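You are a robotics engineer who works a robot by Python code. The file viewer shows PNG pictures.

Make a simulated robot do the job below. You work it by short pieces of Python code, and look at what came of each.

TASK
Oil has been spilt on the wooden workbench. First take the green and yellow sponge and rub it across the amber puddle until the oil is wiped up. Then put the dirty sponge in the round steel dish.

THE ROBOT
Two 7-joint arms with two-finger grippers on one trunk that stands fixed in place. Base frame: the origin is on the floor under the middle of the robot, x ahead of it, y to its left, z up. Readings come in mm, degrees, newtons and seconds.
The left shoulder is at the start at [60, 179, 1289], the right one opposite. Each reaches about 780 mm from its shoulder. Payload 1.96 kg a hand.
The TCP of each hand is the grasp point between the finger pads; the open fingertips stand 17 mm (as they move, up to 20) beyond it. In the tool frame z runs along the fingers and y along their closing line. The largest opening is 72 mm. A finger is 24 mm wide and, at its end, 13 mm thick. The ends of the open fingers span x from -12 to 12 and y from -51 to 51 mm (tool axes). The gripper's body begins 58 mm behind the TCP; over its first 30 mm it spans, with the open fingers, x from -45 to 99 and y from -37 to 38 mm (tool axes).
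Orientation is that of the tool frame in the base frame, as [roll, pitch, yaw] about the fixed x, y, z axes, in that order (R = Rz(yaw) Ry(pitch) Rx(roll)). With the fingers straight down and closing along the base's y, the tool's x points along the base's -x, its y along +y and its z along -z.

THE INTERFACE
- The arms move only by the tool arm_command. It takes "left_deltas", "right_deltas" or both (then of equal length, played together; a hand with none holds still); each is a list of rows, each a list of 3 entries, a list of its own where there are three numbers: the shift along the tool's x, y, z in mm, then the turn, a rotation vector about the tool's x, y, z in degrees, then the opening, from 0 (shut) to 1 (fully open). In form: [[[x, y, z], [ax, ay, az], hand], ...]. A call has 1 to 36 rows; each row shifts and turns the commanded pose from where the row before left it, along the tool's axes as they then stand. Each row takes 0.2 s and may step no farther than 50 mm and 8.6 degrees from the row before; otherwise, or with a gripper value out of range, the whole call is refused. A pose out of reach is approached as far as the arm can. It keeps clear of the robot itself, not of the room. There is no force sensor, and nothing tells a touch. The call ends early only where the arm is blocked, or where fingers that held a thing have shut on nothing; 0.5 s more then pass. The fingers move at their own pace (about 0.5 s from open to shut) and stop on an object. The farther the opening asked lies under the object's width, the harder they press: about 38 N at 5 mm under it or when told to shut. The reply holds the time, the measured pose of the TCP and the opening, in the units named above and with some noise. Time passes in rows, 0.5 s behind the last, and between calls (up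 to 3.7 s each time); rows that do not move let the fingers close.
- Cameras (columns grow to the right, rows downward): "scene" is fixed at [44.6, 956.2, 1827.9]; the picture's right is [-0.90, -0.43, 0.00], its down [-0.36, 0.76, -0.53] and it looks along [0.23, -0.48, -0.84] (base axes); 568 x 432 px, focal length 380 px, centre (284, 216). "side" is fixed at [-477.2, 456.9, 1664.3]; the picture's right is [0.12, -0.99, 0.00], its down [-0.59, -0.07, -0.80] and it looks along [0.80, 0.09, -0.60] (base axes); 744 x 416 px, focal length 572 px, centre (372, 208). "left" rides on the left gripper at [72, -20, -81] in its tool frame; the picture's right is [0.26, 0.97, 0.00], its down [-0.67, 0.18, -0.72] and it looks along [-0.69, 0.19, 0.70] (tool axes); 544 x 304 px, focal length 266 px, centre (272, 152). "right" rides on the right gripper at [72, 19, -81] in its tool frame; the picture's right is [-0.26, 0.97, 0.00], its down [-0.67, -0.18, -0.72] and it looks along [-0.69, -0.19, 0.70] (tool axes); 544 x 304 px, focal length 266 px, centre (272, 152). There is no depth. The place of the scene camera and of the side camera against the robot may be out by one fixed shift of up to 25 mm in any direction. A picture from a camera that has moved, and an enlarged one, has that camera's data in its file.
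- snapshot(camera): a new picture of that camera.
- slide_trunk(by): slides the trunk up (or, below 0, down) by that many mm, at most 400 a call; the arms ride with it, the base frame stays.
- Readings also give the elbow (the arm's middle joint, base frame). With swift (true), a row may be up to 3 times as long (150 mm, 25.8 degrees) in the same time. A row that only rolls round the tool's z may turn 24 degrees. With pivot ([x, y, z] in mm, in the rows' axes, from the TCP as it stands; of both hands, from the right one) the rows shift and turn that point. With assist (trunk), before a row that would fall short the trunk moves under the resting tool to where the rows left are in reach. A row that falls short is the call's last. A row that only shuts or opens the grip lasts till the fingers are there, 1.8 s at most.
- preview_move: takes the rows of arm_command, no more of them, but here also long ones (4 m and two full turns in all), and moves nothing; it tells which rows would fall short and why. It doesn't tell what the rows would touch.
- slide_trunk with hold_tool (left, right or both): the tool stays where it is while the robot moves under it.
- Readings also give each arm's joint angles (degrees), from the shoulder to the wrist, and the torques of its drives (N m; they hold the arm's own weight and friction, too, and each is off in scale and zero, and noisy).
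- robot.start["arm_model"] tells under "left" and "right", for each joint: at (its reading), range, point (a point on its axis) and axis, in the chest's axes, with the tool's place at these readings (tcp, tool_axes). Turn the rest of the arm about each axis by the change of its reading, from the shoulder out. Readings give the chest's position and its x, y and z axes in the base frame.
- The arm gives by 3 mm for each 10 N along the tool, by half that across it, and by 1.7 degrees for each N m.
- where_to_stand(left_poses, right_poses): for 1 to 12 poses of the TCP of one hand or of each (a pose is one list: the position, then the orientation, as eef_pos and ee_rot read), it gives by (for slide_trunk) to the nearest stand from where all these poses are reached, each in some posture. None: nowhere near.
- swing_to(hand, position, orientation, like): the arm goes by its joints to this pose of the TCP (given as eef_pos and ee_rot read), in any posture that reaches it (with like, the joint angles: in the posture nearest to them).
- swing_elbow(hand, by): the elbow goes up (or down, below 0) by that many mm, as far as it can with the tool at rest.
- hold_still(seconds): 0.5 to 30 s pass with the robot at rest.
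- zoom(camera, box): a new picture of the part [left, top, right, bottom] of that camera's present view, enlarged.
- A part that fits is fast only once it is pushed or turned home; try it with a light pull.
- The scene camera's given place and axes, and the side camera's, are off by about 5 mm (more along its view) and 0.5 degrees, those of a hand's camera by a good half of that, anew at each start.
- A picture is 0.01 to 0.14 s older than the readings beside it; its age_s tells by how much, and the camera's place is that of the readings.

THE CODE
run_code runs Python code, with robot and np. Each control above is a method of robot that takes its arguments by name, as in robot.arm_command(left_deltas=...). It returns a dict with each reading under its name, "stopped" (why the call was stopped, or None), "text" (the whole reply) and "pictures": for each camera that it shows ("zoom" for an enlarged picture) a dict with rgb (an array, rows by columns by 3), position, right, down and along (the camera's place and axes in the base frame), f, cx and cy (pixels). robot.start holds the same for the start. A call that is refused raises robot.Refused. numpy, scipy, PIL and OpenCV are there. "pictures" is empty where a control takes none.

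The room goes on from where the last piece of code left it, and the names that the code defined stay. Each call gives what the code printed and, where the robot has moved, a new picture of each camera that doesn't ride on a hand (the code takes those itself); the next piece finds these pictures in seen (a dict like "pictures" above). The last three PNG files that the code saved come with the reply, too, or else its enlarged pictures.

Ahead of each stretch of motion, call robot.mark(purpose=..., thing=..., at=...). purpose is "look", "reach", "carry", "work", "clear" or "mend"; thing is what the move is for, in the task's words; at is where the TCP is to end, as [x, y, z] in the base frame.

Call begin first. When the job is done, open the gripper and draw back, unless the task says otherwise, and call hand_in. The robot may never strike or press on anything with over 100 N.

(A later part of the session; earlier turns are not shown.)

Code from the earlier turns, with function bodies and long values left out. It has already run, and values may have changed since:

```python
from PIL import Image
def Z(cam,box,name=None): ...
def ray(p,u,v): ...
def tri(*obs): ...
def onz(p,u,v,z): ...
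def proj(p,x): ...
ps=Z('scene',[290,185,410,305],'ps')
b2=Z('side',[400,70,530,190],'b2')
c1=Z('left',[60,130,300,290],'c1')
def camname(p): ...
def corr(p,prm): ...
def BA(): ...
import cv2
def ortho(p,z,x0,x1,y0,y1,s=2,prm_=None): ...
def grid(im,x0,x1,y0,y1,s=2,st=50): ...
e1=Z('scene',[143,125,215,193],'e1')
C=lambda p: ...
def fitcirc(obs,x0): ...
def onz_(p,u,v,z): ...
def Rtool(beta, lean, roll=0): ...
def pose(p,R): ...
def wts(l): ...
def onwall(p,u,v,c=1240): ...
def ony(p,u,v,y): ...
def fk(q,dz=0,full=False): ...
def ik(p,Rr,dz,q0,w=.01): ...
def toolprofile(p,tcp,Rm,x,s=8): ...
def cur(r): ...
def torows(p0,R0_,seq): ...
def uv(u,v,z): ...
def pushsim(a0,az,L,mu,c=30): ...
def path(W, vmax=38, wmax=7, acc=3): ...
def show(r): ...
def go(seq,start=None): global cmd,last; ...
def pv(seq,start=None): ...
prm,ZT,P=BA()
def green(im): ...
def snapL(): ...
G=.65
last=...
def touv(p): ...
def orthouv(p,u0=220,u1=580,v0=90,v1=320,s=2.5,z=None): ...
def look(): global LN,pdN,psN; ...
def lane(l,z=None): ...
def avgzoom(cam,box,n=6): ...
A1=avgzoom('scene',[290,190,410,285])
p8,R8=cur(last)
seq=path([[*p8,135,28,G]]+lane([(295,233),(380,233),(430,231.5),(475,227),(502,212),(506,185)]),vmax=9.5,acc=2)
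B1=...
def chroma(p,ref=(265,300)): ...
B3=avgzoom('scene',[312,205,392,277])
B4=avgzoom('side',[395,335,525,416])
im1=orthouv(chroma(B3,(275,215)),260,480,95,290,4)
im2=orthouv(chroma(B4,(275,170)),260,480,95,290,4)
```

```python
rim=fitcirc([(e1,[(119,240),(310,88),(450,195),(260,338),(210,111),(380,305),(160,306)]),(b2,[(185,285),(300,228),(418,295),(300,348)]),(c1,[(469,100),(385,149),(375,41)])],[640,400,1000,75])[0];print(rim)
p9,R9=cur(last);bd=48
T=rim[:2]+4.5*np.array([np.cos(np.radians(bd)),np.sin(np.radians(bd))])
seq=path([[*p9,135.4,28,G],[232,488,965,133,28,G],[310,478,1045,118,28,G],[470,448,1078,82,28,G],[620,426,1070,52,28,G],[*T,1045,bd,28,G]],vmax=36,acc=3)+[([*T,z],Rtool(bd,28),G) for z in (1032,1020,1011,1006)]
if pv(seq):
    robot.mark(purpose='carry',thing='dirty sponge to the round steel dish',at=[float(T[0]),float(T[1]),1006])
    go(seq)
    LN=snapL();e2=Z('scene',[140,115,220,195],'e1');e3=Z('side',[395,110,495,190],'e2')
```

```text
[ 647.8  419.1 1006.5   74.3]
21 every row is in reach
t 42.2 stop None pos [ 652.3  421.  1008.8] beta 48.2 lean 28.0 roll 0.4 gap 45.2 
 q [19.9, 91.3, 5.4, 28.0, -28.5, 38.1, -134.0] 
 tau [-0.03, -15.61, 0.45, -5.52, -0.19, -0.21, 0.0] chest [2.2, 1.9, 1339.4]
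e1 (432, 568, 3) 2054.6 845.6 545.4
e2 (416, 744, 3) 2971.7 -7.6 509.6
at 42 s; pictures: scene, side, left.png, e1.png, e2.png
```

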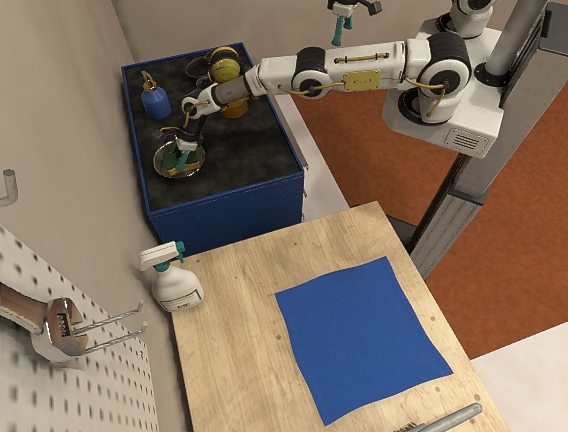

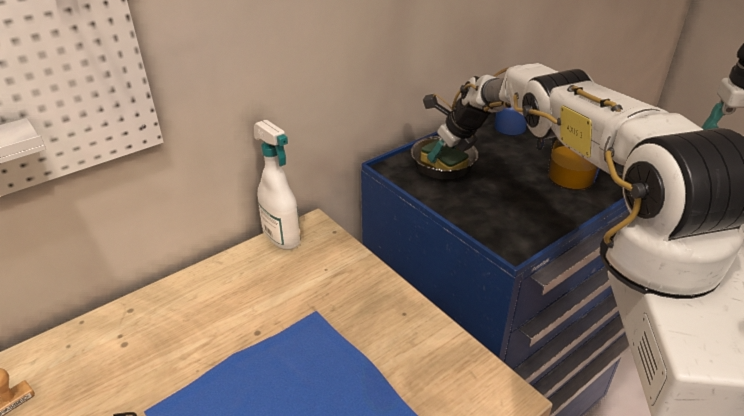

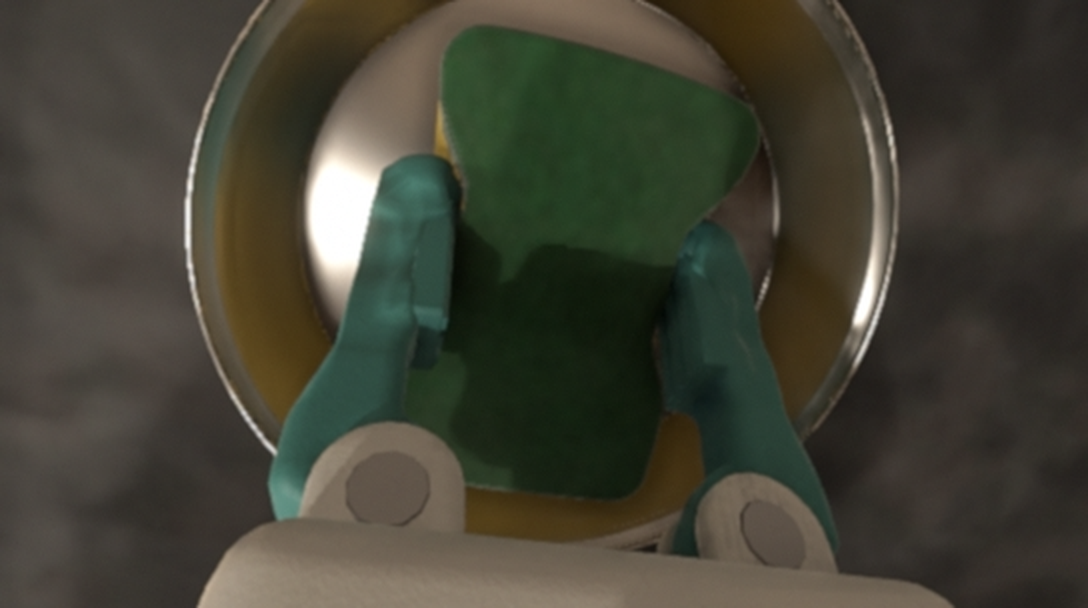

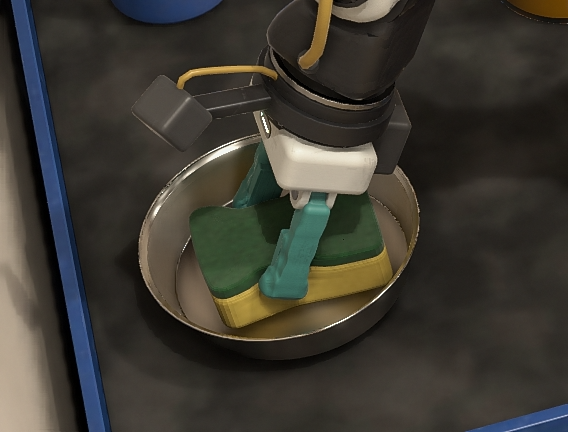

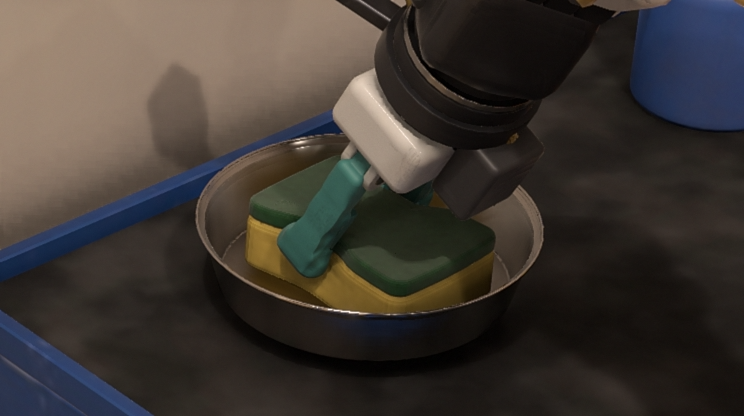

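```python
p10,R10=cur(last)
seq=[(p10+[0,0,-1.5],R10,.8),(p10+[0,0,-1.5],R10,1)]+path([[*(p10+[0,0,-1.5]),48.2,28,1],[648,416.5,1045,48.2,28,1],[610,398,1100,52,28,1],[520,380,1150,62,26,1]],vmax=32,acc=3)
if pv(seq):
    robot.mark(purpose='clear',thing='dirty sponge in the round steel dish',at=[520,380,1150])
    go(seq)
    e2=Z('scene',[140,115,220,195]);e3=Z('side',[395,110,495,190])
    Image.fromarray(np.hstack([e2['rgb'][:416],e3['rgb']])).save('e1.png')
    F1=avgzoom('scene',[260,180,420,300]);Image.fromarray(F1['rgb'].astype('u1')).save('ps.png')
    Image.fromarray(orthouv(chroma(F1))).save('o1.png')
```

```text
11 every row is in reach
t 45.2 stop None pos [ 520.8  379.9 1147.5] beta 61.8 lean 25.9 roll 0.0 gap 72.0 
 q [10.3, 40.2, -8.7, 96.9, -28.4, 27.5, -110.6] 
 tau [-0.13, -13.72, -0.59, -5.02, -0.2, -0.16, 0.03] chest [1.6, 1.2, 1336.4]
None (432, 568, 3) 2054.6 845.6 545.4
None (416, 744, 3) 2971.7 -7.6 509.6
at 45 s; pictures: scene, side, e1.png, ps.png, o1.png
```

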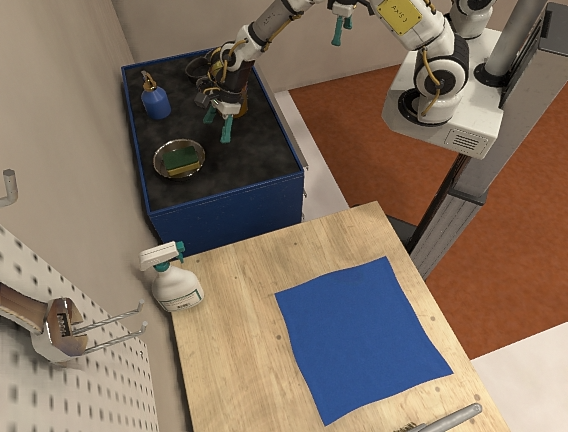

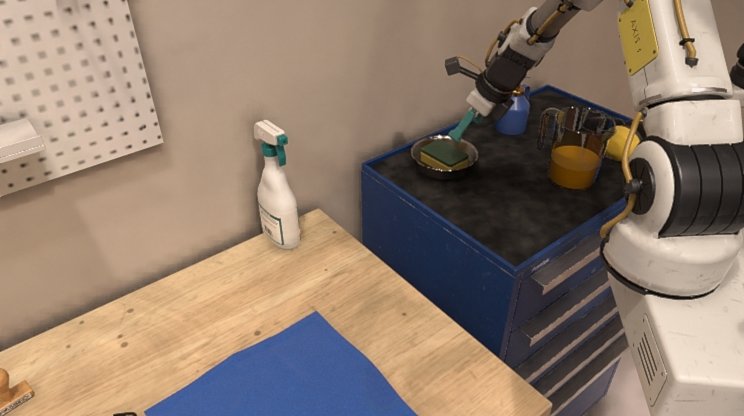

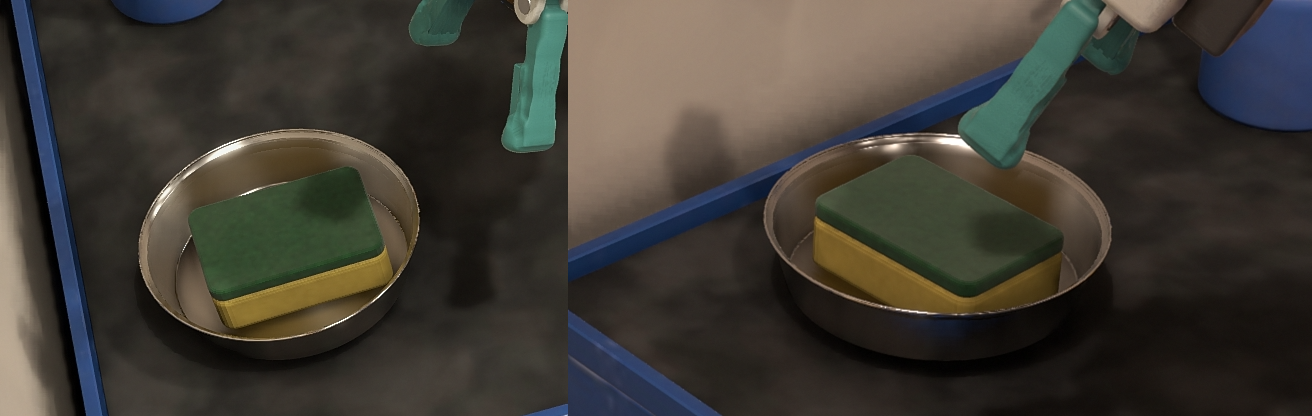

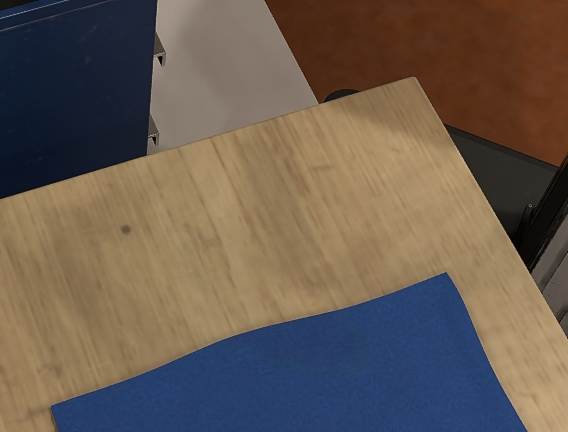

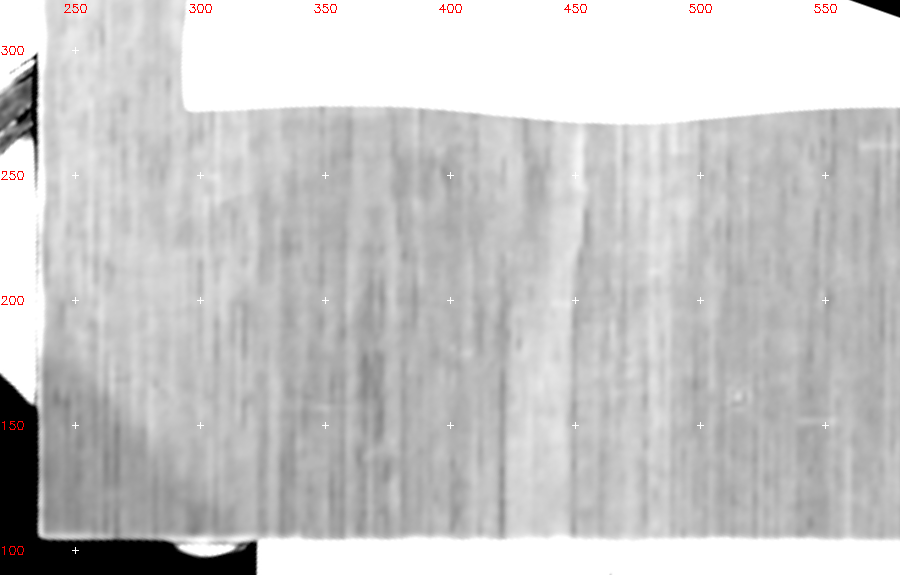

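Request:
hand_in()

```text
Handed in.
```

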